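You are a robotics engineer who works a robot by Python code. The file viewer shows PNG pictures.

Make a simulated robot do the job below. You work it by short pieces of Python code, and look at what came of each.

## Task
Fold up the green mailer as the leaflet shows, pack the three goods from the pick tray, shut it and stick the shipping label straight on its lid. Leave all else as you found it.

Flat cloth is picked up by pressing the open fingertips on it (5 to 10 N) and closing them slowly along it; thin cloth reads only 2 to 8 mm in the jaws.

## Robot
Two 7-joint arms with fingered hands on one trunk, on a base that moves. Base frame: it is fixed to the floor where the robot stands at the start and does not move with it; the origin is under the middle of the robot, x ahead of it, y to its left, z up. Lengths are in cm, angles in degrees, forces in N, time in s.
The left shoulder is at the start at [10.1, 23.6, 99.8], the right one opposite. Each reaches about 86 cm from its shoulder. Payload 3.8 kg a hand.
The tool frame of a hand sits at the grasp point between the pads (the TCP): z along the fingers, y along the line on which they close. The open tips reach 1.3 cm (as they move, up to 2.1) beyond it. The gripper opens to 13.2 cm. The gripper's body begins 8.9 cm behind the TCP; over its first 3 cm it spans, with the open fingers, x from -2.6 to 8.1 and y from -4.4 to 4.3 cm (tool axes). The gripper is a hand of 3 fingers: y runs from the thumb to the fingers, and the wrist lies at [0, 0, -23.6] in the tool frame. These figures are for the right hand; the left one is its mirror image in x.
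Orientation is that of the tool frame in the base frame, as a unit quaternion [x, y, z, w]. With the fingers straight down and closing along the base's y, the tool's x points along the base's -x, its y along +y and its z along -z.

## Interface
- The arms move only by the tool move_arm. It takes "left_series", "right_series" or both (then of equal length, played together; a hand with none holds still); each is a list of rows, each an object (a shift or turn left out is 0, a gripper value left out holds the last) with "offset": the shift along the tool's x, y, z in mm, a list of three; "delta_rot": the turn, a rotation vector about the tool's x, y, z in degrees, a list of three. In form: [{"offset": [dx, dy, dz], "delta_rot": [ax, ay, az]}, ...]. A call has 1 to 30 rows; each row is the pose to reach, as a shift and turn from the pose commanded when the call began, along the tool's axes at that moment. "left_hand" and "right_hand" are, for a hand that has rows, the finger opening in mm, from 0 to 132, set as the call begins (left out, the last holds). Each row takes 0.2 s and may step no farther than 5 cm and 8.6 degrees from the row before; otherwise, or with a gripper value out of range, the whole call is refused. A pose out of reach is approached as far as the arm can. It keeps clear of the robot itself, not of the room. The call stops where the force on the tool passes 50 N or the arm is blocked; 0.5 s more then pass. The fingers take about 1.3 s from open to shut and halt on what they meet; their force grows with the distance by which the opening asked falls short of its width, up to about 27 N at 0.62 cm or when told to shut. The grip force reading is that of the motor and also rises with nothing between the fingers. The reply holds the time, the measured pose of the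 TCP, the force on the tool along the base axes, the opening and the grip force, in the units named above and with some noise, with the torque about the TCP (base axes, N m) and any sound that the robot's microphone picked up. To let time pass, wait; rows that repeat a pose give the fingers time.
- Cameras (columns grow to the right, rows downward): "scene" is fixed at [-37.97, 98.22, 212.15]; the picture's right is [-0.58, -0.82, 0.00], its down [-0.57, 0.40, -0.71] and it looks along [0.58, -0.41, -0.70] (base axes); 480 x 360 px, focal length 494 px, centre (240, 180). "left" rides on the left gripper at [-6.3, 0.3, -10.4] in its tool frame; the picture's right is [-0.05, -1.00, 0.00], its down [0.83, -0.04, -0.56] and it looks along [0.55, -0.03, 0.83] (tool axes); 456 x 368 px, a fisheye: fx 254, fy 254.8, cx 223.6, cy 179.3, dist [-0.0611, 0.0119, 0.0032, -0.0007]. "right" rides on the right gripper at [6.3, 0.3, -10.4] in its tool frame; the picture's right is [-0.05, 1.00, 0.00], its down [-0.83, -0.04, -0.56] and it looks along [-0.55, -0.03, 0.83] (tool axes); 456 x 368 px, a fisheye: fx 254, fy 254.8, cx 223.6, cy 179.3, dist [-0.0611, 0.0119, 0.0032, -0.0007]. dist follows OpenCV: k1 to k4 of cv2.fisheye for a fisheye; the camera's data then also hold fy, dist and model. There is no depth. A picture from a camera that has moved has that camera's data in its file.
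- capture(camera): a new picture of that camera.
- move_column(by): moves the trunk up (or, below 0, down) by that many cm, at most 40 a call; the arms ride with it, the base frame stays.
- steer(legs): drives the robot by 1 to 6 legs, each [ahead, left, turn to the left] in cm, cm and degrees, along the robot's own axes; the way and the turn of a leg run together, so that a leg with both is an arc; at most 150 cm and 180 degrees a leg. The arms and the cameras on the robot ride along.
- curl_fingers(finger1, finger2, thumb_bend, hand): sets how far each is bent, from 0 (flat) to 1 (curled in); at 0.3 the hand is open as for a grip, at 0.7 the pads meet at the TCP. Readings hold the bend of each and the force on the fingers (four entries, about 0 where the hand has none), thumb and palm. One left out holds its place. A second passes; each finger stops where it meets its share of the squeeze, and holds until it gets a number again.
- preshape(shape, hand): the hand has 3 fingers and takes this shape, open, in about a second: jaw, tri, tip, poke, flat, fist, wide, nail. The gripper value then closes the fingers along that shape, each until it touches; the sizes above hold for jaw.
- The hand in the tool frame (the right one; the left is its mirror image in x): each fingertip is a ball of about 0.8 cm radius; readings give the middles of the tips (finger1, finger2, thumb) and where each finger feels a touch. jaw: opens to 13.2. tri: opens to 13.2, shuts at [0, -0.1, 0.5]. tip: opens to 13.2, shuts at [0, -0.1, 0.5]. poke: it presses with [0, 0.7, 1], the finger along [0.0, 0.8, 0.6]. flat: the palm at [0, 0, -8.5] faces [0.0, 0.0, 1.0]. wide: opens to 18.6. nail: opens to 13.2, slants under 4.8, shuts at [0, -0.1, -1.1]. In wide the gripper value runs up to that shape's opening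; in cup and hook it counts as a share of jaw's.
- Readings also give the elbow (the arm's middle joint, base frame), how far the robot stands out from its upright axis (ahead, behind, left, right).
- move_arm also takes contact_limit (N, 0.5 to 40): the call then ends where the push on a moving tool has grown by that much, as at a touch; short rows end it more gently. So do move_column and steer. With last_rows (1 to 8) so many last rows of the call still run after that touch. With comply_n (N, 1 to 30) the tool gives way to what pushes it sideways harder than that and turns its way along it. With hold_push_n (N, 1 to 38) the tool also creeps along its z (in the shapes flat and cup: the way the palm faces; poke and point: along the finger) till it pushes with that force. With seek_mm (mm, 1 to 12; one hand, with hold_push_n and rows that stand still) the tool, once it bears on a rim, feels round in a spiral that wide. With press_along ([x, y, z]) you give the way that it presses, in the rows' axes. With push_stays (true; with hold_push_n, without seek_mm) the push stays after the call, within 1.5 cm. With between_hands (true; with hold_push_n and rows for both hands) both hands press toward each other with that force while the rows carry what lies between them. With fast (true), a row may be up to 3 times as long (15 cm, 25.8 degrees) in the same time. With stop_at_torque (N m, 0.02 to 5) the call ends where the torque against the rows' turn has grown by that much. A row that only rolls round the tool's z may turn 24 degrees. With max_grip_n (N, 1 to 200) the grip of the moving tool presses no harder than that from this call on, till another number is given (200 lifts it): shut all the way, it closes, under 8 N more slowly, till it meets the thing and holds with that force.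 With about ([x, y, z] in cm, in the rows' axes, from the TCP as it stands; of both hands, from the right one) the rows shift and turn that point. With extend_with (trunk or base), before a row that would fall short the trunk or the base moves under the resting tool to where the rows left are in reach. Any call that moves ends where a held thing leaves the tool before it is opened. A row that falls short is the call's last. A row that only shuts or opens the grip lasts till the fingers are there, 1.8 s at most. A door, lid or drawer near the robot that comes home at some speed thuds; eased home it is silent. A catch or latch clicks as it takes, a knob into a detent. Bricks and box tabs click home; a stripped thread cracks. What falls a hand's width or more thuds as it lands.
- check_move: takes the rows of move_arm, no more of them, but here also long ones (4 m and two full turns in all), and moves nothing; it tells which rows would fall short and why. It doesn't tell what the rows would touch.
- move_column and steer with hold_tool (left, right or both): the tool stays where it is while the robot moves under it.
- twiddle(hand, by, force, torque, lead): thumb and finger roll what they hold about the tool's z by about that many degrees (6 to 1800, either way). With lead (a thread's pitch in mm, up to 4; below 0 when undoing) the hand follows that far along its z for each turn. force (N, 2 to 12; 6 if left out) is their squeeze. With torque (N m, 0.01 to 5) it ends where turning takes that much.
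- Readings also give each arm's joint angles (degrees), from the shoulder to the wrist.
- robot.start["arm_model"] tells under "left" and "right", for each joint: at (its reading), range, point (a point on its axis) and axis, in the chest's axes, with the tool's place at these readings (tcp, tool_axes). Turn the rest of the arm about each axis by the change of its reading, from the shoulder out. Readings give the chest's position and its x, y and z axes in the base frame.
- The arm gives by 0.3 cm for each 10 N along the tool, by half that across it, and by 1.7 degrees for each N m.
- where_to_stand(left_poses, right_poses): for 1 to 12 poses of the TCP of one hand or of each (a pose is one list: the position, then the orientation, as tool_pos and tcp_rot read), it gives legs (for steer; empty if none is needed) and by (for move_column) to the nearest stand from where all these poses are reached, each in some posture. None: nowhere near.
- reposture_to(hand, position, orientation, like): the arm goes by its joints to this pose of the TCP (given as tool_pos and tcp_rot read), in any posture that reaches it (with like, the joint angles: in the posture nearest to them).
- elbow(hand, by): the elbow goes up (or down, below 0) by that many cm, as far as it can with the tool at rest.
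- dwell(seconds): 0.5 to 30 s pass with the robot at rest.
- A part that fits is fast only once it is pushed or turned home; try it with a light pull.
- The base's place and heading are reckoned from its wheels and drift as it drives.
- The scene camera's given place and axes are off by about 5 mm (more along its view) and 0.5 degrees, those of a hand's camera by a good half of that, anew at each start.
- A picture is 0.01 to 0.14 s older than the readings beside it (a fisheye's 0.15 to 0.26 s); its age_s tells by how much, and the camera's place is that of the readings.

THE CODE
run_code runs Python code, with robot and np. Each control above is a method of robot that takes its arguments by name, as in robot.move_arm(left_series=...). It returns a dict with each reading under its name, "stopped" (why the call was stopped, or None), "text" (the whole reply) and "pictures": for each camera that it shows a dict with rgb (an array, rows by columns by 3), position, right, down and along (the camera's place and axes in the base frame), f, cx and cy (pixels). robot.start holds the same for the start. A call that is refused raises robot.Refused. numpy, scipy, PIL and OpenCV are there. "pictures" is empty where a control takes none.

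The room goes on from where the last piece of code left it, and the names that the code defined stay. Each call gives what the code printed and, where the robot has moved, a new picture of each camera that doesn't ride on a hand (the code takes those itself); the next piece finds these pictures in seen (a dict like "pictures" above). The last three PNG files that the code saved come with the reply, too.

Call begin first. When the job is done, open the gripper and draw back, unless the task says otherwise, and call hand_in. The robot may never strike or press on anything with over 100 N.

Request:
begin()

```text
The code runs in /workdir/runs/start0.
t: 0.0
left_tool_pos: [44.67, 29.82, 93.18]
left_tcp_rot: [0.0, 1.0, 0.0, 0.0]
left_force: [0.0, 1.1, -0.4]
left_ft_torque: [0.02, 0.03, 0.0]
left_width: 13.19
left_grip_force: 0.1
left_shape: jaw
left_bend: [0.3, 0.3, 0.3]
left_finger forces: [0.1, 0.1, 0.0, 0.0, 0.0, 0.0]
left_fingertips: [[-1.21, 7.38, 0.56], [1.22, 7.44, 0.49], [0.05, -7.5, 0.41]]
left_joint angles: [96.2, 85.6, -29.9, 113.3, -73.6, 115.2, -33.4]
left_elbow: [27.5, 50.6, 103.68]
right_tool_pos: [36.62, -6.3, 101.42]
right_tcp_rot: [0.0, 1.0, 0.0, 0.001]
right_force: [0.0, -0.4, -0.1]
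right_ft_torque: [0.02, -0.02, -0.02]
right_width: 13.21
right_grip_force: 0.2
right_shape: jaw
right_bend: [0.3, 0.3, 0.3]
right_finger forces: [0.1, 0.0, 0.1, 0.0, 0.0, 0.1]
right_fingertips: [[1.2, 7.4, 0.5], [-1.25, 7.38, 0.49], [0.0, -7.54, 0.4]]
right_joint angles: [132.4, 51.0, -46.6, 112.3, 120.2, -115.2, 11.9]
right_elbow: [39.65, -32.68, 111.02]
trunk travel left (down, up): [-30.0, 18.2]
robot x, y, heading: [-0.22, 0.09, 0.0]
stands out: [53.4, 28.9, 57.9, 39.6]
chest position: [5.51, 0.09, 100.23]
chest axes: [[0.8433, 0.0, -0.5375], [0.0, 1.0, 0.0], [0.5375, 0.0, 0.8433]]
at 0 s; pictures: scene
```

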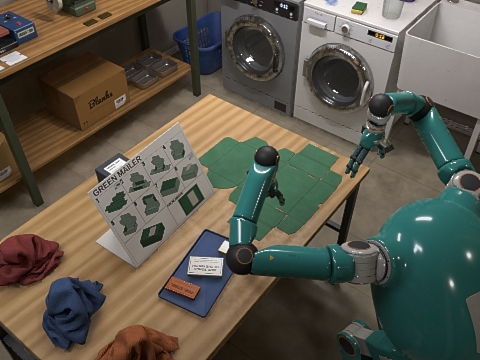

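```python
from PIL import Image
import cv2, json
print(robot.start.keys())
print(robot.start['arm_model'])
def save(img,name,s=1):
    im=Image.fromarray(img)
    if s!=1: im=im.resize((int(im.width*s),int(im.height*s)),Image.LANCZOS)
    im.save(name)
for c in ['scene','left','right']:
    r=robot.capture(camera=c)
    p=r['pictures'][c]
    print({k:v for k,v in p.items() if k!='rgb'})
    save(p['rgb'],c+'.png',2.5 if c=='scene' else 2)
print(r['text'])
```

```text
dict_keys(['stopped', 'text', 't', 'left_tool_pos', 'left_tcp_rot', 'left_force', 'left_ft_torque', 'left_width', 'left_grip_force', 'left_shape', 'left_bend', 'left_finger forces', 'left_fingertips', 'left_joint angles', 'left_elbow', 'right_tool_pos', 'right_tcp_rot', 'right_force', 'right_ft_torque', 'right_width', 'right_grip_force', 'right_shape', 'right_bend', 'right_finger forces', 'right_fingertips', 'right_joint angles', 'right_elbow', 'trunk travel left (down, up)', 'robot x, y, heading', 'stands out', 'chest position', 'chest axes', 'pictures', 'arm_model'])
{'left': {'at': [96.22, 85.59, -29.89, 113.3, -73.55, 115.16, -33.44], 'range': [[-66.0, 170.0], [-23.0, 147.0], [-147.0, 147.0], [2.0, 144.0], [-164.0, 164.0], [-115.0, 115.0], [-172.0, 172.0]], 'point': [[2.0, 17.39, 0.0], [4.03, 23.62, 2.16], [7.57, 32.1, 5.19], [16.91, 50.57, 14.66], [20.16, 45.23, 22.44], [24.05, 29.95, 35.12], [27.01, 29.95, 30.48]], 'axis': [[0.0, -0.9553, -0.2955], [-0.1083, -0.2938, 0.9497], [-0.3659, -0.8765, -0.3129], [0.8553, -0.1842, -0.4842], [-0.1921, 0.7552, -0.6267], [0.7036, 0.5512, 0.4485], [-0.5375, 0.0, 0.8433]], 'slides': [False, False, False, False, False, False, False], 'tcp': [36.76, 29.95, 15.19], 'tool_axes': [[-0.8433, -0.0002, -0.5375], [-0.0001, 1.0, -0.0001], [0.5375, 0.0, -0.8433]]}, 'right':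 {'at': [132.4, 50.95, -46.59, 112.3, 120.21, -115.16, 11.92], 'range': [[-66.0, 170.0], [-23.0, 147.0], [-147.0, 147.0], [2.0, 144.0], [-164.0, 164.0], [-115.0, 115.0], [-172.0, 172.0]], 'point': [[2.0, -17.39, 0.0], [3.51, -23.28, 3.26], [9.44, -26.82, 10.03], [22.81, -32.67, 27.5], [20.63, -24.33, 32.51], [12.83, -6.41, 37.74], [15.78, -6.41, 33.1]], 'axis': [[0.0, -0.9553, 0.2955], [0.6742, -0.2182, -0.7055], [0.614, -0.3653, 0.6997], [-0.7719, -0.4634, 0.4354], [-0.3858, 0.8856, 0.2585], [0.8251, 0.2059, 0.5262], [0.5376, 0.0002, -0.8432]], 'slides': [False, False, False, False, False, False, False], 'tcp': [25.53, -6.4, 17.81], 'tool_axes': [[-0.8432, 0.0006, -0.5376], [0.0004, 1.0, 0.0005], [0.5376, 0.0002, -0.8432]]}}
{'position': array([-37.97,  98.22, 212.15]), 'right': array([-0.5757, -0.8176,  0.    ]), 'down': array([-0.5739,  0.4042, -0.7122]), 'along': array([ 0.5823, -0.4101, -0.702 ]), 'f': 494.5, 'cx': 240.0, 'cy': 180.0, 'age_s': 0.074}
{'position': array([ 51.07,  30.34, 103.42]), 'right': array([ 0.0507, -0.9987, -0.002 ]), 'down': array([-0.8306, -0.0433,  0.5551]), 'along': array([-0.5545, -0.0266, -0.8317]), 'f': 254.0, 'cx': 223.6, 'cy': 179.3, 'fy': 254.8, 'dist': array([-0.0611,  0.0119,  0.0032, -0.0007]), 'model': 'fisheye', 'age_s': 0.239}
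{'position': array([ 30.21,  -5.99, 111.99]), 'right': array([5.300e-02, 9.986e-01, 2.000e-04]), 'down': array([ 0.8308, -0.0441,  0.5549]), 'along': array([ 0.5541, -0.0292, -0.832 ]), 'f': 254.0, 'cx': 223.6, 'cy': 179.3, 'fy': 254.8, 'dist': array([-0.0611,  0.0119,  0.0032, -0.0007]), 'model': 'fisheye', 'age_s': 0.218}
taken
at 0 s; pictures: scene.png, left.png, right.png
```

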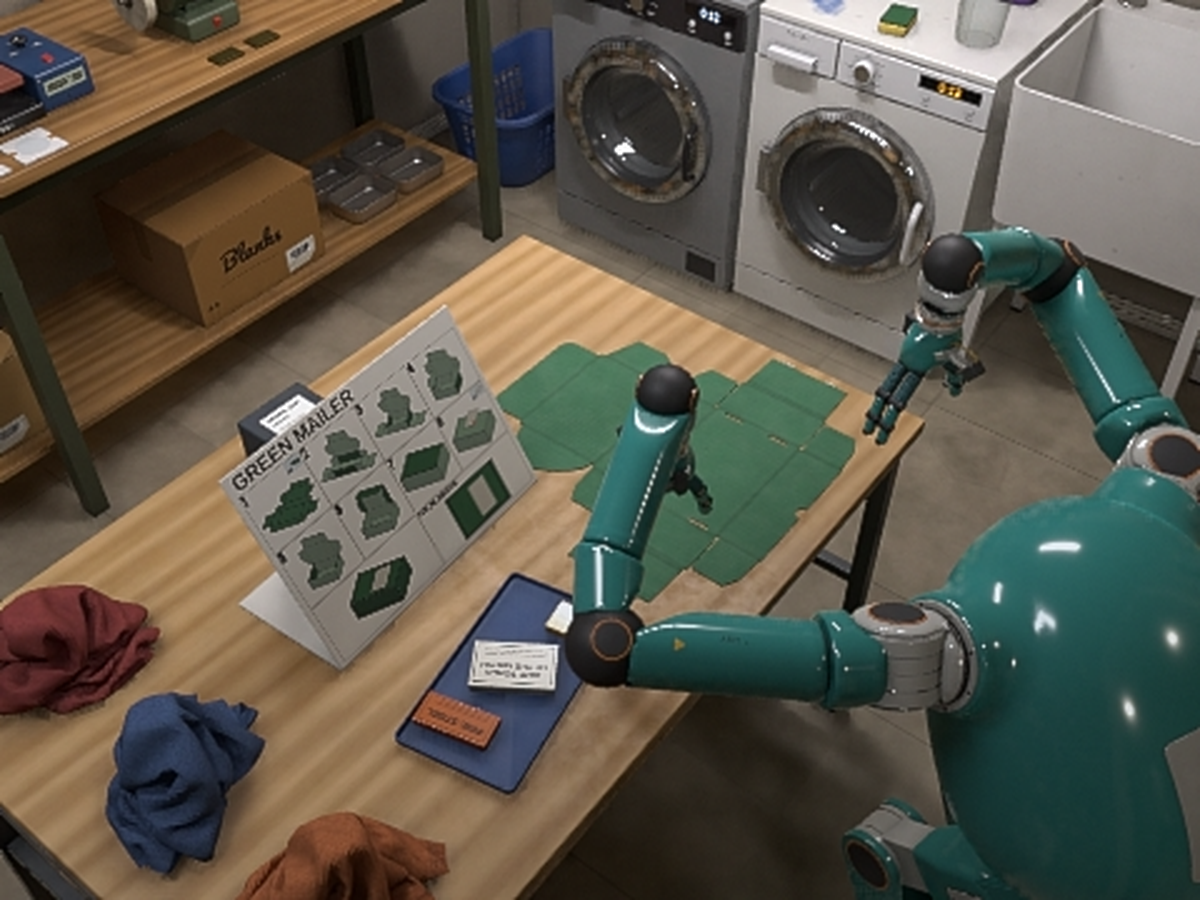

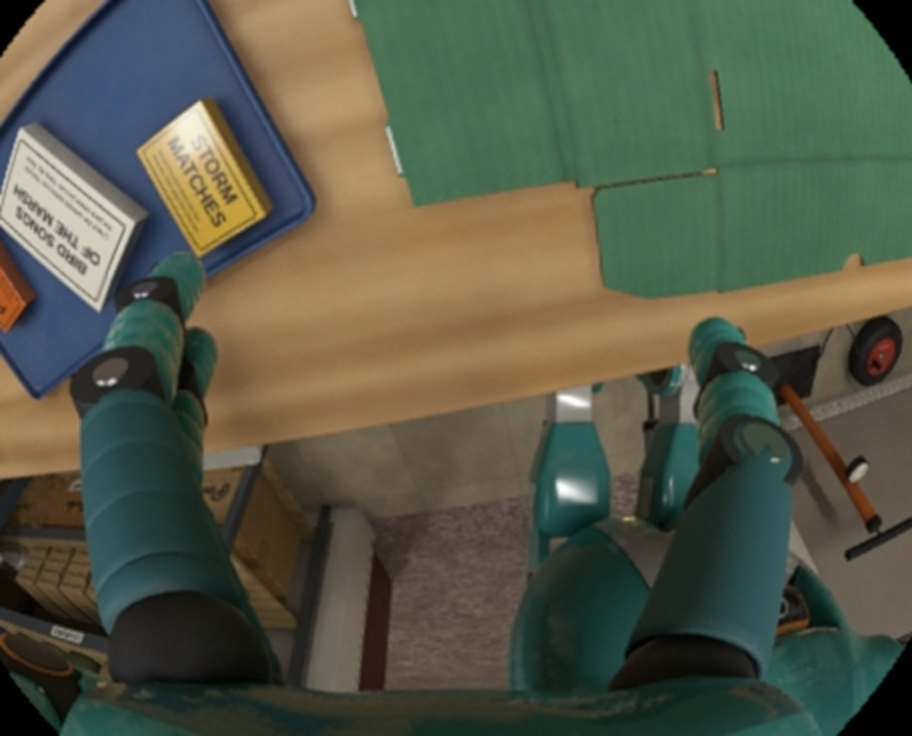

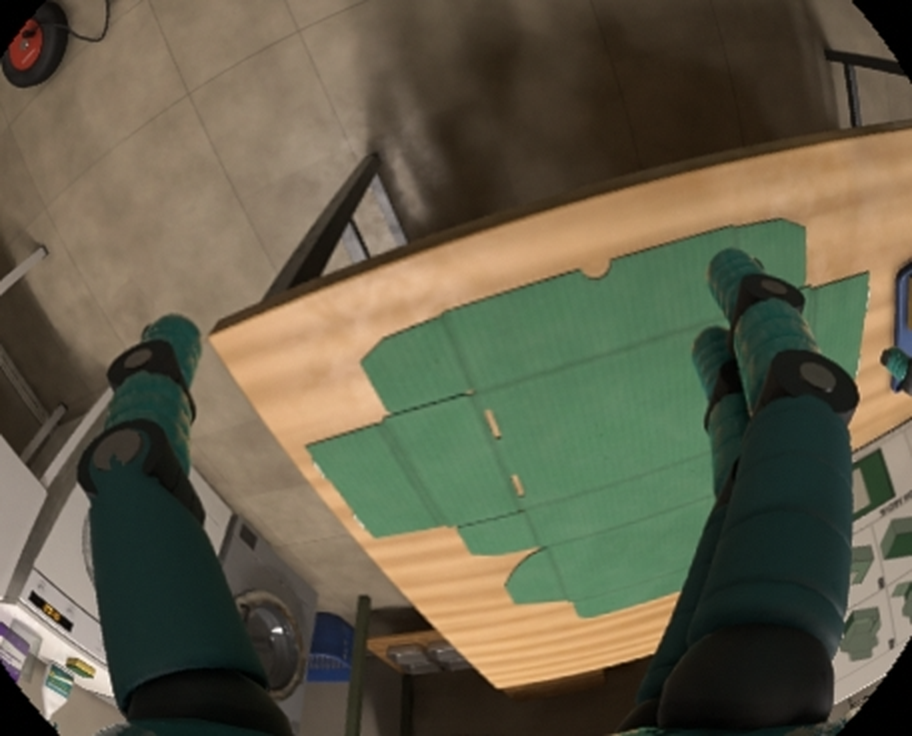

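```python
from scipy.spatial.transform import Rotation as Rot
import time
np.set_printoptions(precision=2,suppress=True,linewidth=160)
def ray(p,u,v):
    if p.get('model')=='fisheye':
        x=(u-p['cx'])/p['f']; y=(v-p['cy'])/p['fy']
        td=np.hypot(x,y); k=p['dist']; t=td
        for i in range(20):
            t2=t*t
            t=t-(t*(1+k[0]*t2+k[1]*t2**2+k[2]*t2**3+k[3]*t2**4)-td)/(1+3*k[0]*t2+5*k[1]*t2**2+7*k[2]*t2**3+9*k[3]*t2**4)
        s=np.sin(t)/max(td,1e-9)
        d=x*s*p['right']+y*s*p['down']+np.cos(t)*p['along']
    else:
        d=(u-p['cx'])/p['f']*p['right']+(v-p['cy'])/p['f']*p['down']+p['along']
    return np.array(p['position'],float),d/np.linalg.norm(d)
def proj(p,P):
    P=np.asarray(P,float); d=P-p['position']
    x=d@p['right'];y=d@p['down'];z=d@p['along']
    if p.get('model')=='fisheye':
        r=np.hypot(x,y); t=np.arctan2(r,z); k=p['dist'];t2=t*t
        td=t*(1+k[0]*t2+k[1]*t2**2+k[2]*t2**3+k[3]*t2**4)
        s=td/np.maximum(r,1e-9)
        return np.stack([p['cx']+p['f']*x*s,p['cy']+p['fy']*y*s],-1)
    return np.stack([p['cx']+p['f']*x/z,p['cy']+p['f']*y/z],-1)
def onz(p,u,v,z):
    o,d=ray(p,u,v); return o+d*(z-o[2])/d[2]
def tri(*obs):
    A=np.zeros((3,3));b=np.zeros(3);rs=[]
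    for p,u,v in obs:
        o,d=ray(p,u,v);M=np.eye(3)-np.outer(d,d);A+=M;b+=M@o;rs.append((M,o))
    X=np.linalg.solve(A,b)
    return X,[round(float(np.linalg.norm(M@(X-o))),2) for M,o in rs]
PIC={}
def cap(c,name=None,s=2,show=True):
    p=robot.capture(camera=c)['pictures'][c]
    PIC[name or c]=p
    if show: save(p['rgb'],(name or c)+'.png',s)
    return p
S0=cap('scene','S0',show=False);L0=cap('left','L0',show=False);R0=cap('right','R0',show=False)
print(tri((S0,923/2.5,420/2.5),(R0,211/2,333/2)))
print(tri((S0,524/2.5,236/2.5),(R0,500/2,688/2)))
print(tri((L0,413/2,205/2),(R0,868/2,272/2)))
print(tri((L0,852/2,256/2),(R0,596/2,277/2)))
print(tri((S0,845/2.5,394/2.5),(R0,307/2,446/2)))
def ortho(p,z,x0,x1,y0,y1,ppc=12,grid=5,name=None):
    # top view; up = +x, left = +y
    xs=np.arange(x1,x0,-1/ppc); ys=np.arange(y1,y0,-1/ppc)
    X,Y=np.meshgrid(xs,ys,indexing='ij')
    uv=proj(p,np.stack([X,Y,np.full_like(X,z)],-1)).astype(np.float32)
    im=cv2.remap(p['rgb'],uv[...,0],uv[...,1],cv2.INTER_CUBIC)
    im=np.ascontiguousarray(im)
    if grid:
        ov=im.copy()
        for x in np.arange(np.ceil(x0/grid)*grid,x1,grid):
            r=int(round((x1-x)*ppc)); cv2.line(ov,(0,r),(im.shape[1],r),(255,255,0),1); cv2.putText(im,'%g'%x,(2,r-2),0,0.4,(255,255,255),1);cv2.putText(ov,'%g'%x,(2,r-2),0,0.4,(255,255,255),1)
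        for y in np.arange(np.ceil(y0/grid)*grid,y1,grid):
            c=int(round((y1-y)*ppc)); cv2.line(ov,(c,0),(c,im.shape[0]),(255,255,0),1); cv2.putText(im,'%g'%y,(c+2,12),0,0.4,(255,255,255),1);cv2.putText(ov,'%g'%y,(c+2,12),0,0.4,(255,255,255),1)
        im=cv2.addWeighted(ov,0.3,im,0.7,0)
    if name: Image.fromarray(im).save(name)
    return im
```

```text
(array([ 51.65, -29.53,  74.07]), [0.26, 0.26])
(array([126.63,  -0.69,  79.92]), [0.61, 0.61])
(array([43.98, 31.8 , 80.41]), [0.3, 0.3])
(array([44.94,  3.83, 80.16]), [0.11, 0.11])
(array([ 62.03, -21.03,  77.4 ]), [0.49, 0.49])
at 0 s; pictures: none, as the robot has not moved
```

```python
ST=dict(robot.start)
CMD={}
def upd(r):
    for k,v in r.items():
        if k not in('pictures',): ST[k]=v
    return r
def pose(h):
    return np.array(ST[h+'_tool_pos'],float),Rot.from_quat(ST[h+'_tcp_rot'])
def sync(h=None):
    for k in ([h] if h else ['left','right']): CMD[k]=pose(k)
sync()
def brief(r=None,hs=('left','right')):
    r=r or ST
    for h in hs:
        if h+'_tool_pos' in r:
            R=Rot.from_quat(r[h+'_tcp_rot']).as_matrix()
            print(h[0].upper(),'p',r[h+'_tool_pos'],'z',R[:,2],'y',R[:,1],'F',r[h+'_force'],'w',r[h+'_width'],'g',r[h+'_grip_force'])
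    if r.get('stopped'): print('STOPPED:',r['stopped'])
def Rzy(z,y):
    z=np.array(z,float);z/=np.linalg.norm(z);y=np.array(y,float);y=y-z*(y@z);y/=np.linalg.norm(y)
    return Rot.from_matrix(np.stack([np.cross(y,z),y,z],1))
def rows_of(h,poses):
    p0,R0=CMD[h]
    return [{'offset':(R0.inv().apply(np.array(p)-p0)*10).tolist(),'delta_rot':np.degrees((R0.inv()*R).as_rotvec()).tolist()} for p,R in poses]
def nsteps(a,b,step,astep):
    return max(1,int(np.ceil(np.linalg.norm(np.array(b[0])-a[0])/step-1e-6)),int(np.ceil(np.degrees((a[1].inv()*b[1]).magnitude())/astep-1e-6)))
def interp(a,b,n):
    rv=(a[1].inv()*b[1]).as_rotvec()
    return [(a[0]+(np.array(b[0],float)-a[0])*i/n,a[1]*Rot.from_rotvec(rv*i/n)) for i in range(1,n+1)]
def play(paths,grip=None,quiet=False,**kw):
    n=len(next(iter(paths.values())))
    for i in range(0,n,30):
        a={}
        for h,ps in paths.items():
            a[h+'_series']=rows_of(h,ps[i:i+30])
            if grip and h in grip and grip[h] is not None: a[h+'_hand']=grip[h]
        r=upd(robot.move_arm(**a,**kw))
        for h,ps in paths.items():
            e=ps[i:i+30][-1]
            CMD[h]=(np.array(e[0],float),e[1])
            m=pose(h)
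            err=np.linalg.norm(m[0]-e[0]); ae=np.degrees((m[1].inv()*e[1]).magnitude())
            if r['stopped'] or err>1.0 or ae>4 or 'hold_push_n' in kw or 'comply_n' in kw:
                if not quiet: print('  [%s off by %.2f cm %.1f deg] %s'%(h,err,ae,r['text'].split('\n')[0][:400]))
                sync(h)
        if r['stopped']: break
    if not quiet: brief(r,list(paths))
    return r
def way(h,wps,step=4,astep=7.5):
    cur=CMD[h];out=[]
    for w in wps:
        if not isinstance(w,tuple): w=(w,None)
        w=(np.array(w[0],float) if w[0] is not None else cur[0], w[1] if w[1] is not None else cur[1])
        out+=interp(cur,w,nsteps(cur,w,step,astep));cur=w
    return out
def go(h,p=None,R=None,g=None,step=4,astep=7.5,hold=0,**kw):
    ps=way(h,[(p,R)],step,astep); ps+= [ps[-1]]*hold
    return play({h:ps},{h:g},**kw)
def gow(h,wps,g=None,step=4,astep=7.5,hold=0,**kw):
    ps=way(h,wps,step,astep); ps+= [ps[-1]]*hold
    return play({h:ps},{h:g},**kw)
def rel(h,d,**kw): return go(h,CMD[h][0]+np.array(d,float),**kw)
def check(h,wps):
    cur=CMD[h];out=[]
    for w in wps:
        if not isinstance(w,tuple): w=(w,None)
        cur=(np.array(w[0],float) if w[0] is not None else cur[0], w[1] if w[1] is not None else cur[1]); out.append(cur)
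    r=robot.check_move(**{h+'_series':rows_of(h,out)})
    print(r['text'])
    return r
ortho(S0,78,25,125,-35,110,7,10,'o1.png')
ortho(R0,78,25,105,-35,45,10,10,'o2.png');
save(S0['rgb'][110:275,80:225],'o3.png',6)
```

```text
at 0 s; pictures: o1.png, o2.png, o3.png
```

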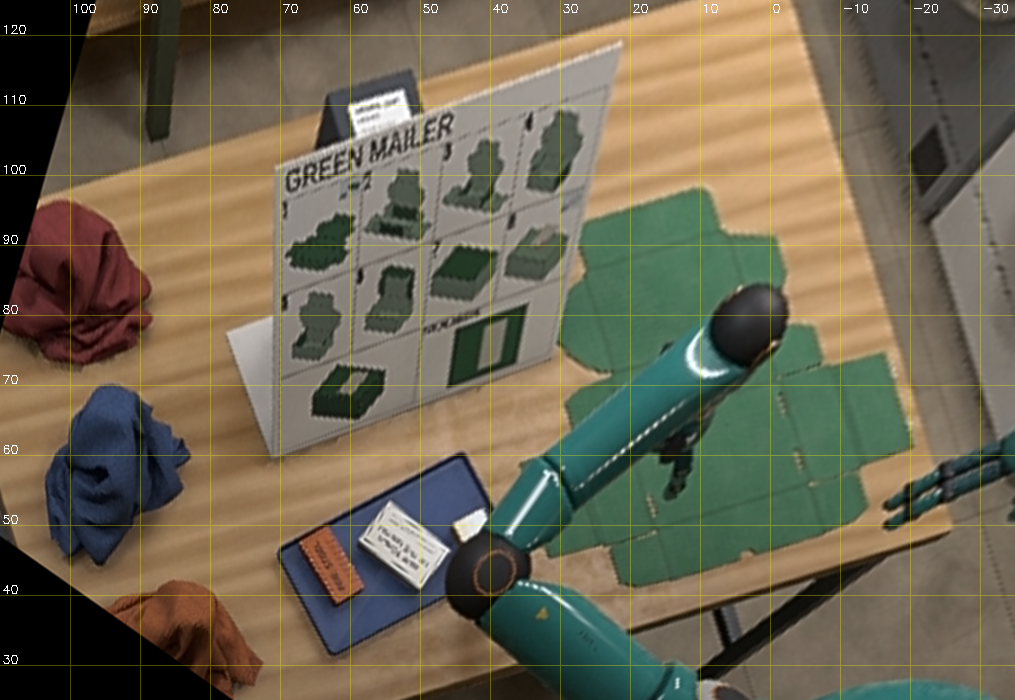

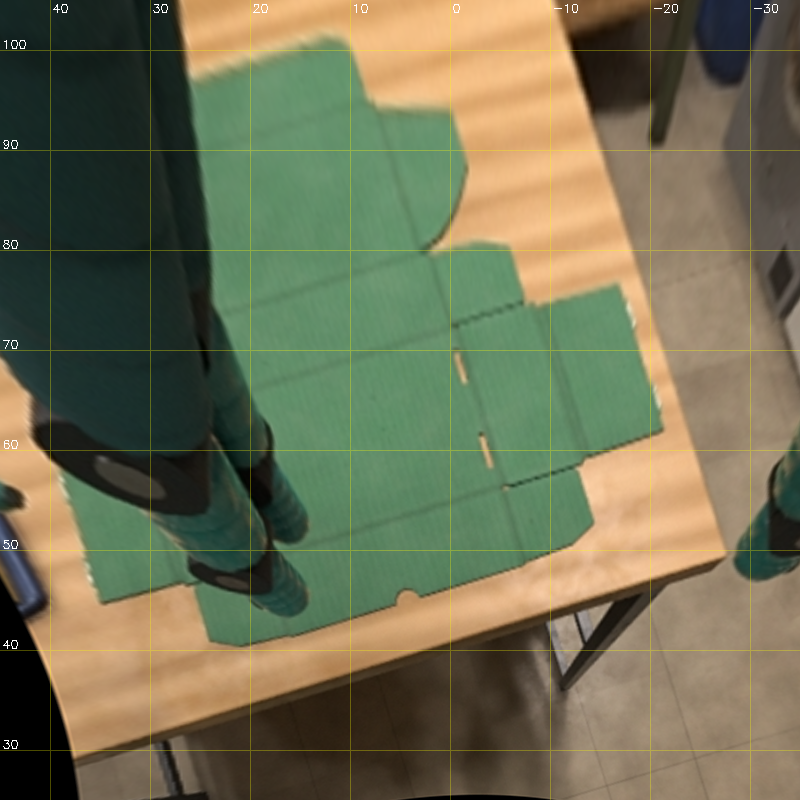

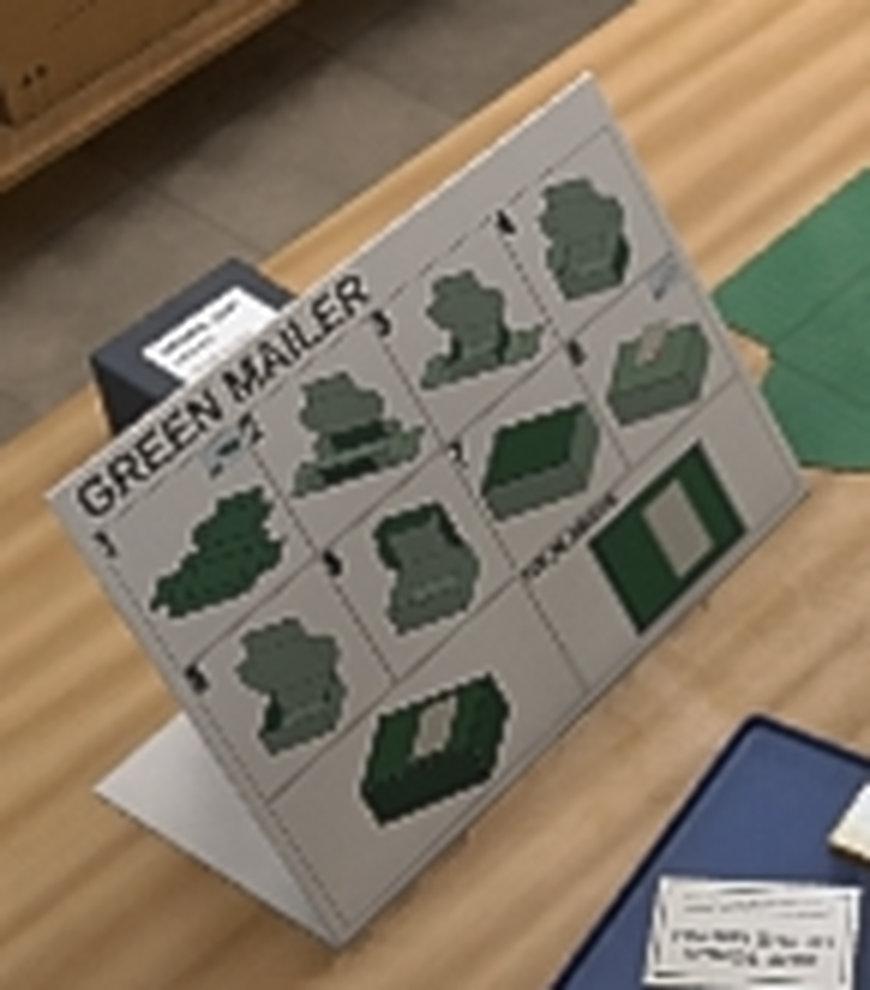

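```python
bl=onz(S0,342/2.5,668/2.5,80);br=onz(S0,537/2.5,477/2.5,80);print(bl,br)
e=(bl-br)/np.linalg.norm(bl-br)
for (u,v),b in (((220,482),bl),((445,306),br)):
    o,d=ray(S0,u/2.5,v/2.5); t=((b-o)@e)/(d@e); print(o+t*d)
CAMP={'left':np.array([-6.3,0.3,-10.4]),'right':np.array([6.3,0.3,-10.4])}
CAMR={}
for h,p in (('left',L0),('right',R0)):
    P,R=pose(h)
    M=R.inv().as_matrix()@np.stack([p['right'],p['down'],p['along']],1)
    CAMR[h]=Rot.from_matrix(M); print(R.inv().apply(p['position']-P)); print(M)
def lookpose(h,campos,target,down=(0,0,-1)):
    a=np.array(target,float)-campos
    Rc=Rzy(a,down)
    R=Rc*CAMR[h].inv()
    return (np.array(campos,float)-R.apply(CAMP[h]),R)
```

```text
[58.04 71.36 80.  ] [72.37 31.99 80.  ]
[ 71.76  76.36 105.95]
[ 86.36  37.09 105.45]
[ -6.4    0.52 -10.24]
[[-0.05  0.83  0.55]
 [-1.   -0.04 -0.03]
 [ 0.   -0.56  0.83]]
[  6.39   0.31 -10.58]
[[-0.05 -0.83 -0.55]
 [ 1.   -0.04 -0.03]
 [-0.   -0.55  0.83]]
at 0 s; pictures: none, as the robot has not moved
```

```python
LC=np.array([72.1,54.2,93]); LN=np.array([-0.94*0.87,-0.34*0.87,0.49])
for d,up in((28,0),(28,6),(25,8)):
    P=lookpose('left',LC+LN*d+[0,0,up],LC); print(P[0],P[1].as_matrix()[:,2])
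    check('left',[([46,36,102],None),P])
```

```text
[ 59.4   49.61 101.21] [0.94 0.34 0.08]
left hand would fall short: row 2 (row 2: joint 5 at its end (1 is at the shoulder); short by 2.7 cm and 13.0 degrees; another posture of the arm reaches the last pose; with extend_with the robot looks for a place from which the rows are in reach)
left fingertips at the last pose, as now bent (base frame): [[57.3, 56.8, 102.9], [57.4, 56.9, 100.5], [62.3, 42.8, 100.9]]
[ 58.39  49.24 105.48] [ 0.94  0.34 -0.09]
every row is in reach
left fingertips at the last pose, as now bent (base frame): [[56.5, 56.5, 107.0], [56.3, 56.5, 104.7], [61.3, 42.4, 105.1]]
[ 60.36  49.95 105.35] [ 0.93  0.33 -0.16]
every row is in reach
left fingertips at the last pose, as now bent (base frame): [[58.6, 57.2, 106.9], [58.2, 57.2, 104.5], [63.2, 43.1, 105.0]]
at 0 s; pictures: scene
```

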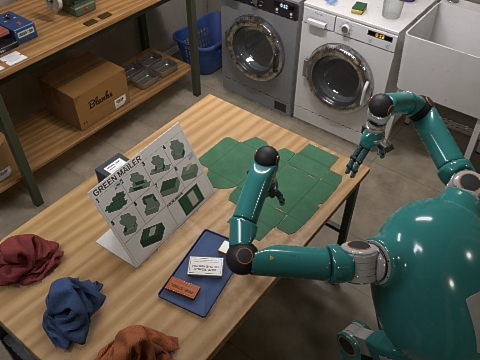

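```python
P=lookpose('left',LC+LN*28+[0,0,6],LC)
gow('left',[([46,36,102],None),P])
cap('left','L1',2.5);
```

```text
L p [58.44, 49.32, 105.45] z [ 0.94  0.33 -0.1 ] y [-0.33  0.94  0.05] F [-0.2, 1.3, 0.5] w 13.19 g 0.1
at 4 s; pictures: scene, L1.png
```

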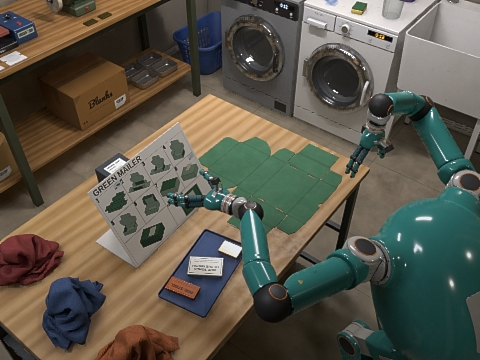

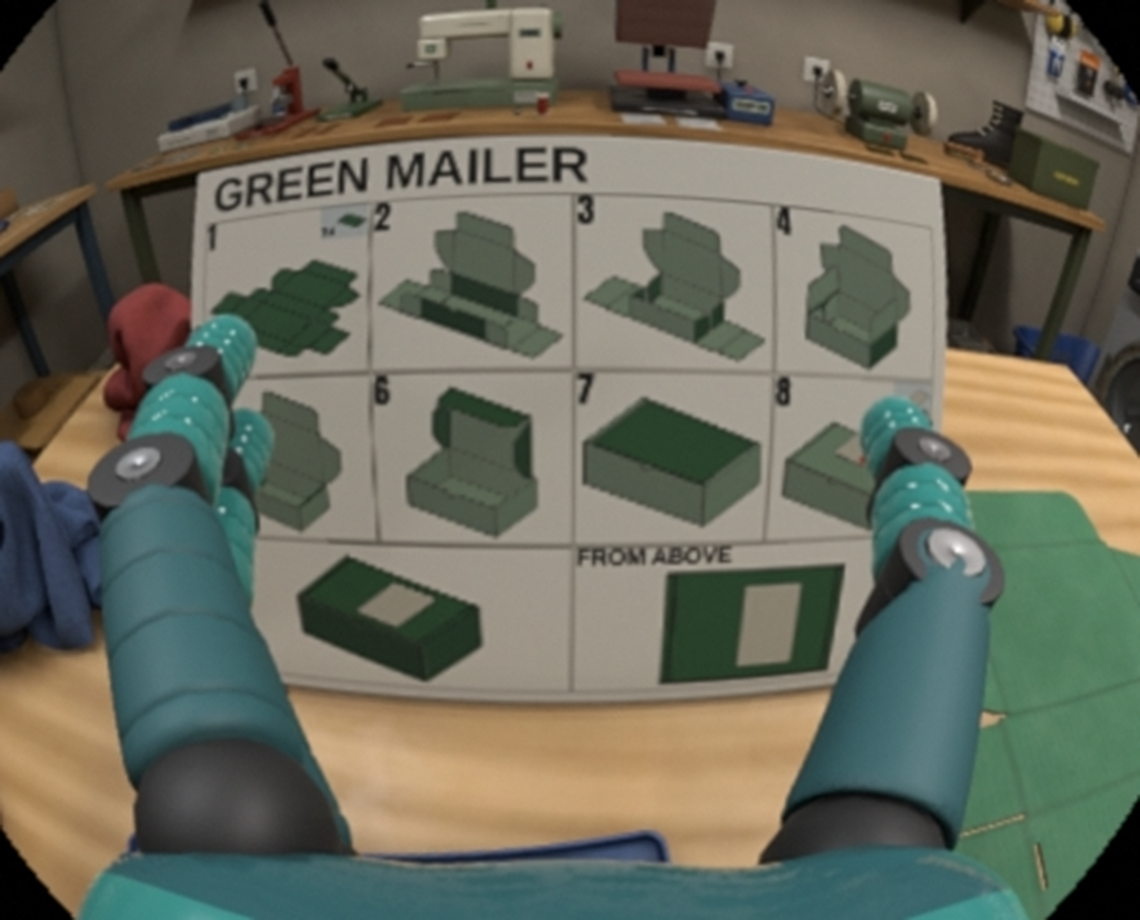

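```python
L1=PIC['L1']
cs=[tri((S0,220/2.5,482/2.5),(L1,198/2.5,172/2.5)),tri((S0,445/2.5,306/2.5),(L1,940/2.5,180/2.5))]
print(cs)
upd(robot.preshape(shape='wide',hand='left'))
TL,TR=cs[0][0],cs[1][0]
eu=(TR-TL)/np.linalg.norm(TR-TL); ev=(bl+br)/2-(TL+TR)/2; ev-=eu*(ev@eu); print(np.linalg.norm(TR-TL),np.linalg.norm(ev)); ev/=np.linalg.norm(ev)
LN=np.cross(ev,eu);print(LN)
def rect(p,O,eu,ev,u0,u1,v0,v1,ppc,name=None):
    U,V=np.meshgrid(np.arange(u0,u1,1/ppc),np.arange(v0,v1,1/ppc))
    uv=proj(p,O+U[...,None]*eu+V[...,None]*ev).astype(np.float32)
    im=cv2.remap(p['rgb'],uv[...,0],uv[...,1],cv2.INTER_CUBIC)
    if name: Image.fromarray(im).save(name)
    return im
for i,u in enumerate((11,31)):
    T=TL+eu*u+ev*12
    P=lookpose('left',T+LN*18.5+[0,0,2],T); print(P[0])
    check('left',[P])
```

```text
[(array([ 72.08,  76.18, 106.32]), [0.52, 0.52]), (array([ 85.06,  37.14, 106.64]), [0.56, 0.56])]
41.1410142739657 30.077014941201885
[-0.84 -0.27  0.47]
[ 64.61  62.05 100.35]
left hand would fall short: row 1 (row 1: joint 1, 5 at its end (1 is at the shoulder); short by 10.5 cm and 5.0 degrees; another posture of the arm reaches the last pose; with extend_with the robot looks for a place from which the rows are in reach)
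left fingertips at the last pose, as now bent (base frame): [[60.3, 71.4, 102.1], [60.3, 71.5, 99.7], [66.3, 52.0, 99.9]]
[ 70.92  43.07 100.5 ]
left hand would fall short: row 1 (row 1: joint 5 at its end (1 is at the shoulder); short by 12.2 cm and 5.0 degrees; another posture of the arm reaches the last pose; with extend_with the robot looks for a place from which the rows are in reach)
left fingertips at the last pose, as now bent (base frame): [[66.6, 52.5, 102.3], [66.6, 52.6, 99.9], [72.6, 33.0, 100.0]]
at 4 s; pictures: scene
```

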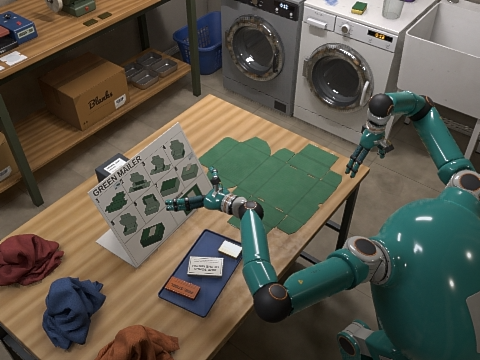

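```python
print(ST['left_joint angles'],ST['left_elbow'])
for up,d in ((7,16),(9,15)):
  for i,u in enumerate((11,31)):
    T=TL+eu*u+ev*12
    P=lookpose('left',T+LN*d+[0,0,up],T); print(P[0],(P[0]-TL)@LN)
    check('left',[P])
cap('left','L2',show=False); rect(PIC['L2'],TL,eu,ev,-1,43,-1,32,25,'a.png');
```

```text
[123.3, 122.9, -87.1, 128.1, -160.7, 51.2, -2.8] [9.46, 54.81, 108.72]
[ 65.17  62.23 102.05] 7.58143802460509
every row is in reach
left fingertips at the last pose, as now bent (base frame): [[61.3, 71.7, 104.0], [60.7, 71.7, 101.7], [66.8, 52.2, 101.9]]
[ 71.48  43.25 102.2 ] 7.581438024605086
every row is in reach
left fingertips at the last pose, as now bent (base frame): [[67.6, 52.8, 104.2], [67.0, 52.7, 101.8], [73.1, 33.2, 102.1]]
[ 65.34  62.28 102.89] 7.827794726858442
every row is in reach
left fingertips at the last pose, as now bent (base frame): [[61.6, 71.8, 104.9], [60.9, 71.7, 102.6], [67.0, 52.2, 102.9]]
[ 71.65  43.31 103.04] 7.827794726858437
every row is in reach
left fingertips at the last pose, as now bent (base frame): [[67.9, 52.9, 105.1], [67.2, 52.8, 102.8], [73.3, 33.3, 103.0]]
at 4 s; pictures: scene, a.png
```

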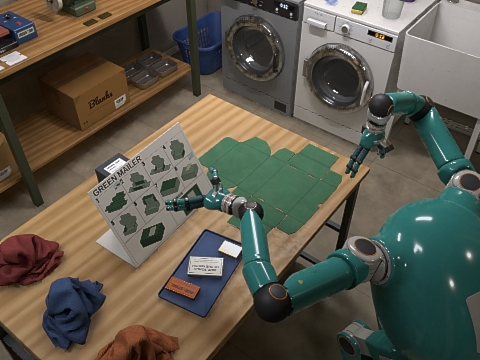

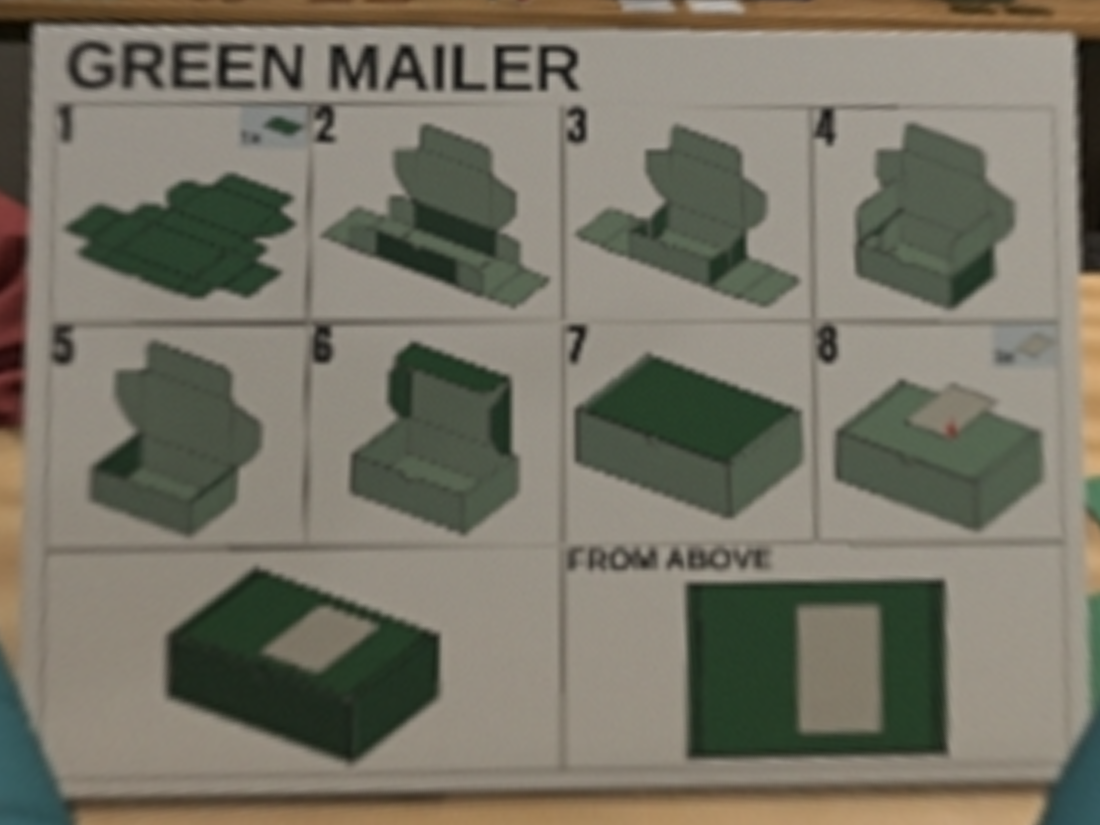

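```python
def capavg(c,name,n=3):
    ps=[robot.capture(camera=c)['pictures'][c] for i in range(n)]
    p=dict(ps[-1]); p['rgb']=np.mean([q['rgb'] for q in ps],0).round().astype(np.uint8)
    p['position']=np.mean([q['position'] for q in ps],0)
    PIC[name]=p; return p
for i,u in enumerate((11,31)):
    T=TL+eu*u+ev*12
    P=lookpose('left',T+LN*14.5+[0,0,6.5],T)
    go('left',*P,hold=2)
    p=capavg('left','Lp%d'%i)
    rect(p,TL,eu,ev,u-11,u+11,2,22,50,'p%d.png'%i)
T=TL+eu*30+ev*23
P=lookpose('left',T+LN*15+[0,0,8],T)
check('left',[P])
```

```text
L p [66.29, 62.72, 100.82] z [ 0.93  0.31 -0.22] y [-0.3   0.95  0.05] F [0.8, -0.1, -0.1] w 18.51 g 0.0
L p [72.82, 43.74, 101.0] z [ 0.93  0.3  -0.21] y [-0.3   0.95  0.05] F [-0.7, -0.4, 0.3] w 18.52 g 0.0
every row is in reach
left fingertips at the last pose, as now bent (base frame): [[62.9, 52.1, 94.6], [62.3, 52.0, 92.3], [68.2, 32.6, 92.6]]
at 8 s; pictures: scene, p0.png, p1.png
```

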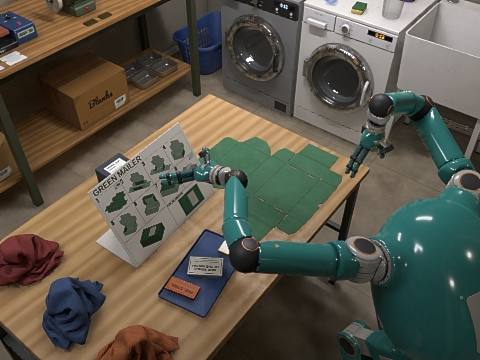

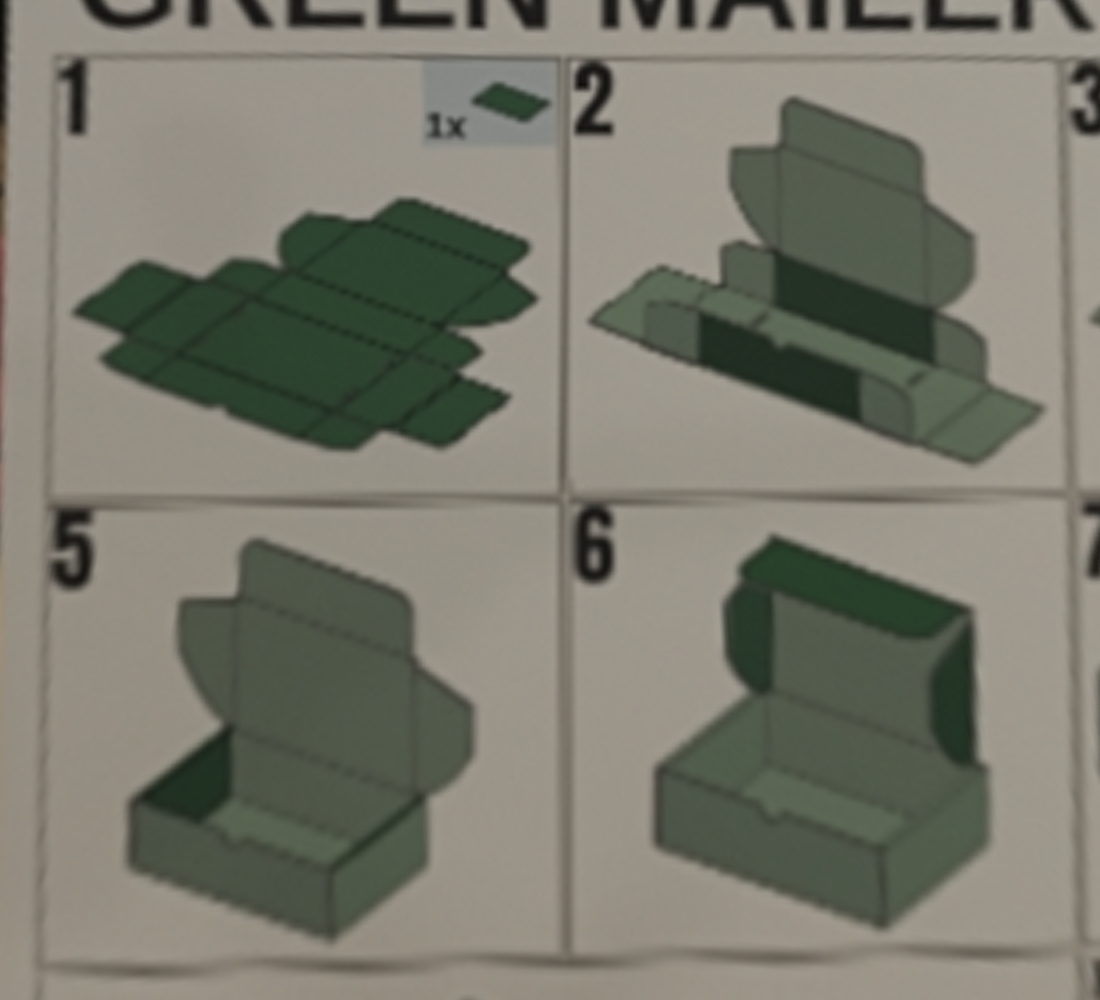

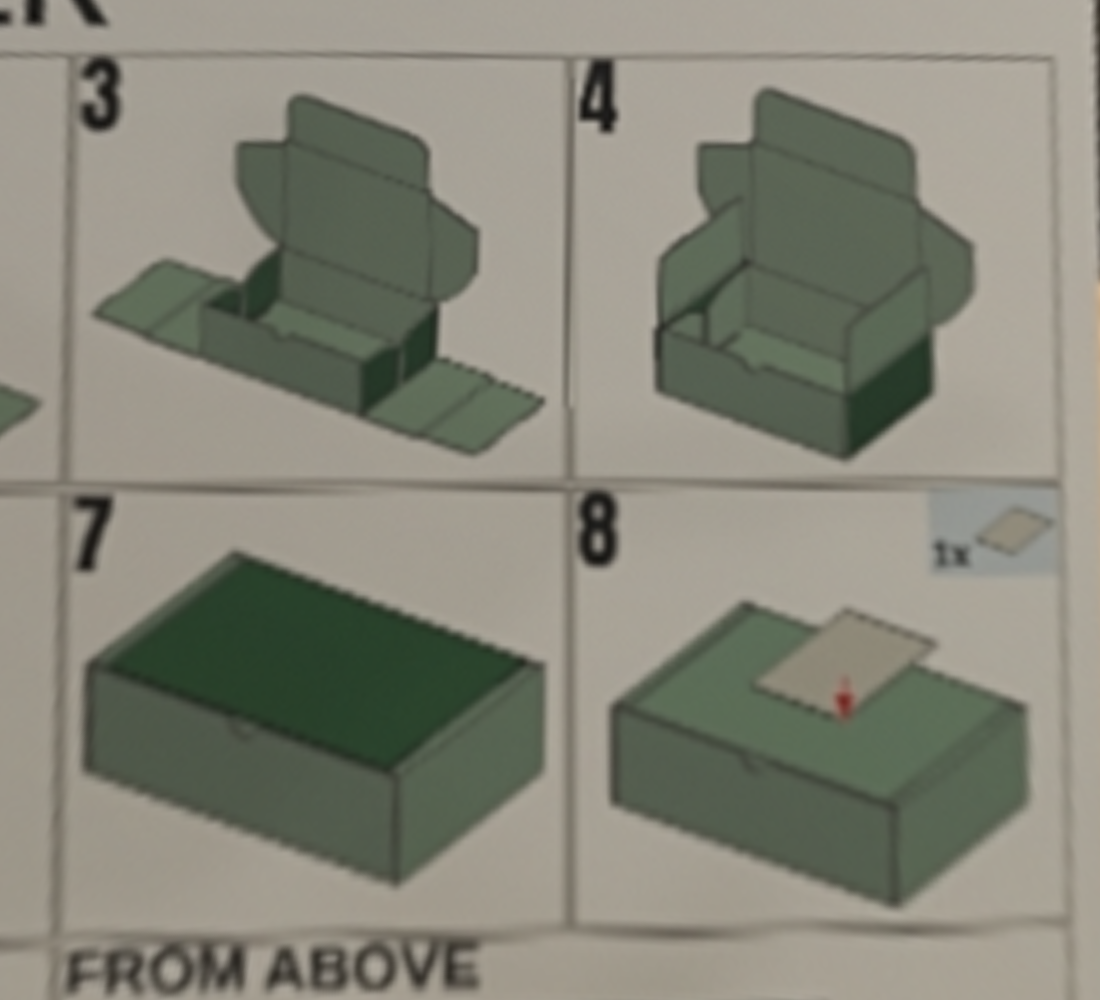

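```python
go('left',*P,hold=2)
p=capavg('left','Lp2')
rect(p,TL,eu,ev,19,42,19,31,45,'p2.png')
P2=lookpose('left',np.array([72,47,128.]),np.array([95,52,88.]))
print(P2[0],P2[1].as_matrix()[:,2])
check('left',[([64,42,112],None),P2])
```

```text
L p [66.8, 42.82, 92.65] z [ 0.92  0.3  -0.26] y [-0.3   0.95  0.05] F [-0.5, 0.5, -0.2] w 18.52 g 0.2
[ 78.47  48.41 117.79] [ 0.88  0.19 -0.44]
every row is in reach
left fingertips at the last pose, as now bent (base frame): [[76.0, 58.3, 119.9], [75.0, 58.2, 117.7], [79.0, 38.2, 118.1]]
at 10 s; pictures: scene, p2.png
```

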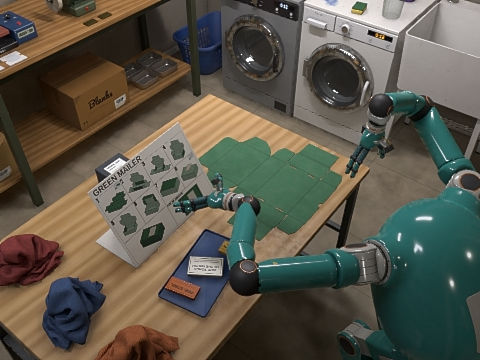

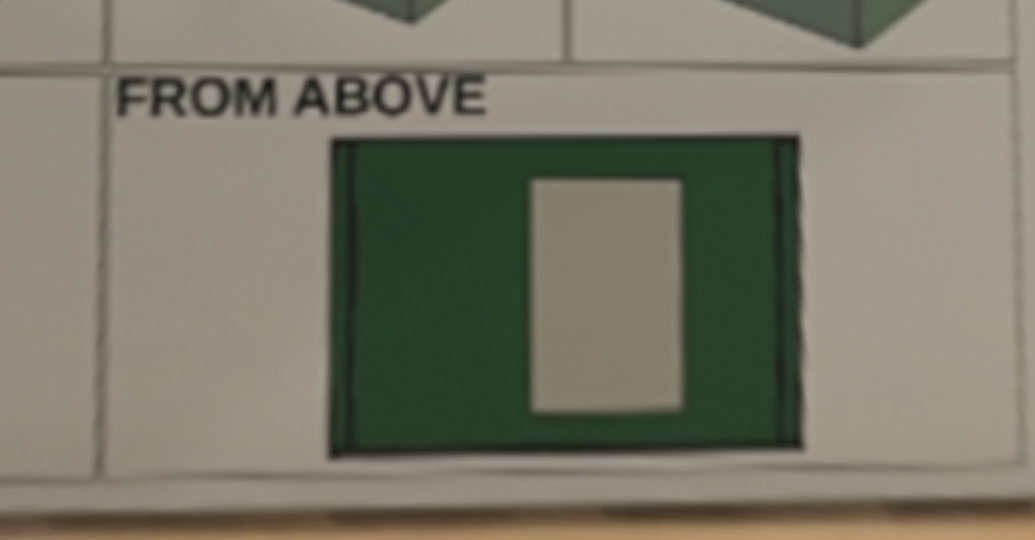

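```python
gow('left',[([64,42,112],None),P2],hold=2)
cap('left','L3',2.5);
```

```text
L p [78.5, 48.54, 117.96] z [ 0.88  0.19 -0.44] y [-0.19  0.98  0.05] F [-0.1, -0.9, -0.4] w 18.52 g 0.0
at 12 s; pictures: scene, L3.png
```

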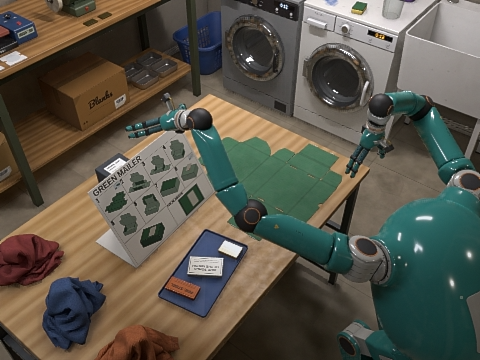

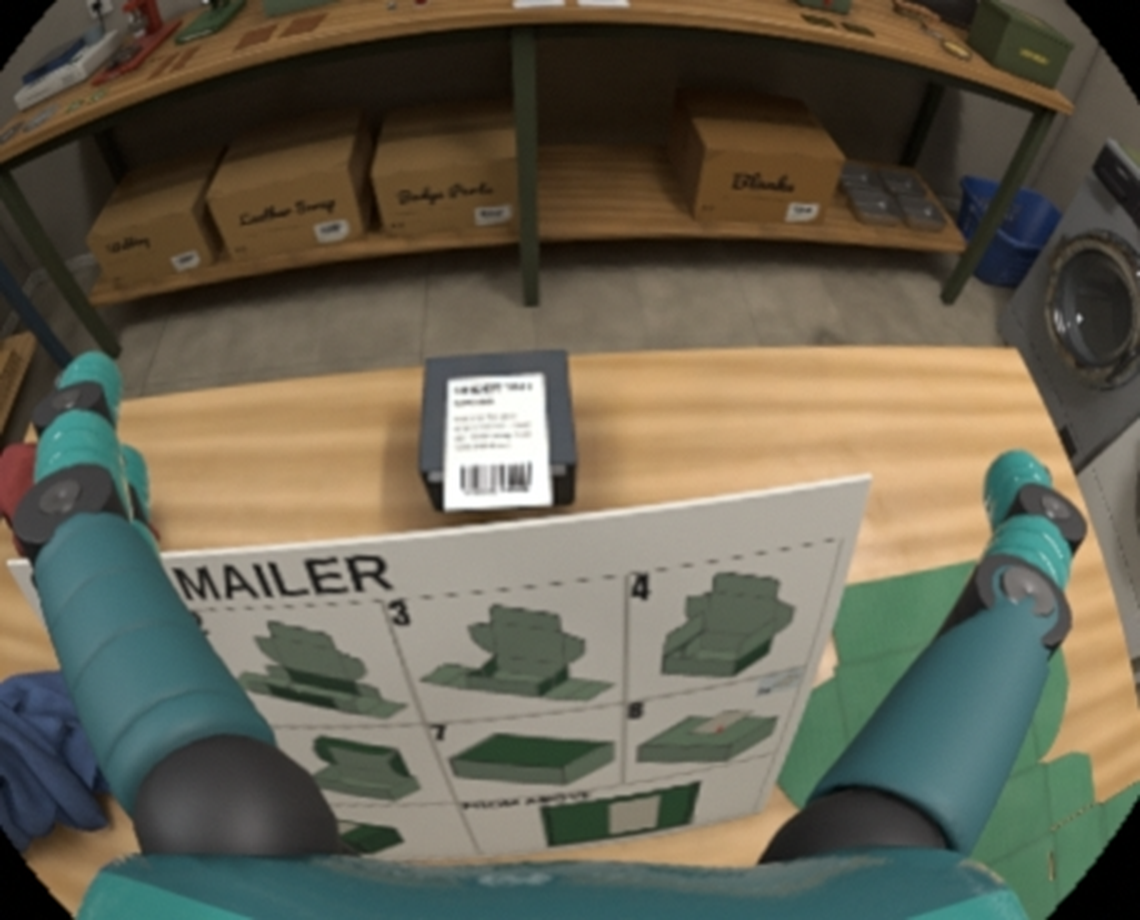

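```python
L3=PIC['L3']
print(tri((S0,298/2.5,394/2.5),(L3,544/2.5,374/2.5)), tri((S0,259/2.5,421/2.5),(L3,447/2.5,378/2.5)))
fw=np.array([np.cos(np.radians(16)),np.sin(np.radians(16)),0])
P3=lookpose('left',np.array([58,14,122.]),np.array([62,15,80.]),down=-fw)
print(P3[0],P3[1].as_matrix()[:,2])
check('left',[([64,38,118],None),P3])
```

```text
(array([102.84,  55.16,  86.12]), [0.09, 0.09]) (array([100.26,  62.7 ,  86.68]), [0.05, 0.05])
[ 59.66  14.43 109.96] [ 0.61  0.17 -0.77]
every row is in reach
left fingertips at the last pose, as now bent (base frame): [[57.4, 24.4, 112.0], [55.6, 24.0, 110.5], [61.1, 4.4, 111.0]]
at 12 s; pictures: scene
```

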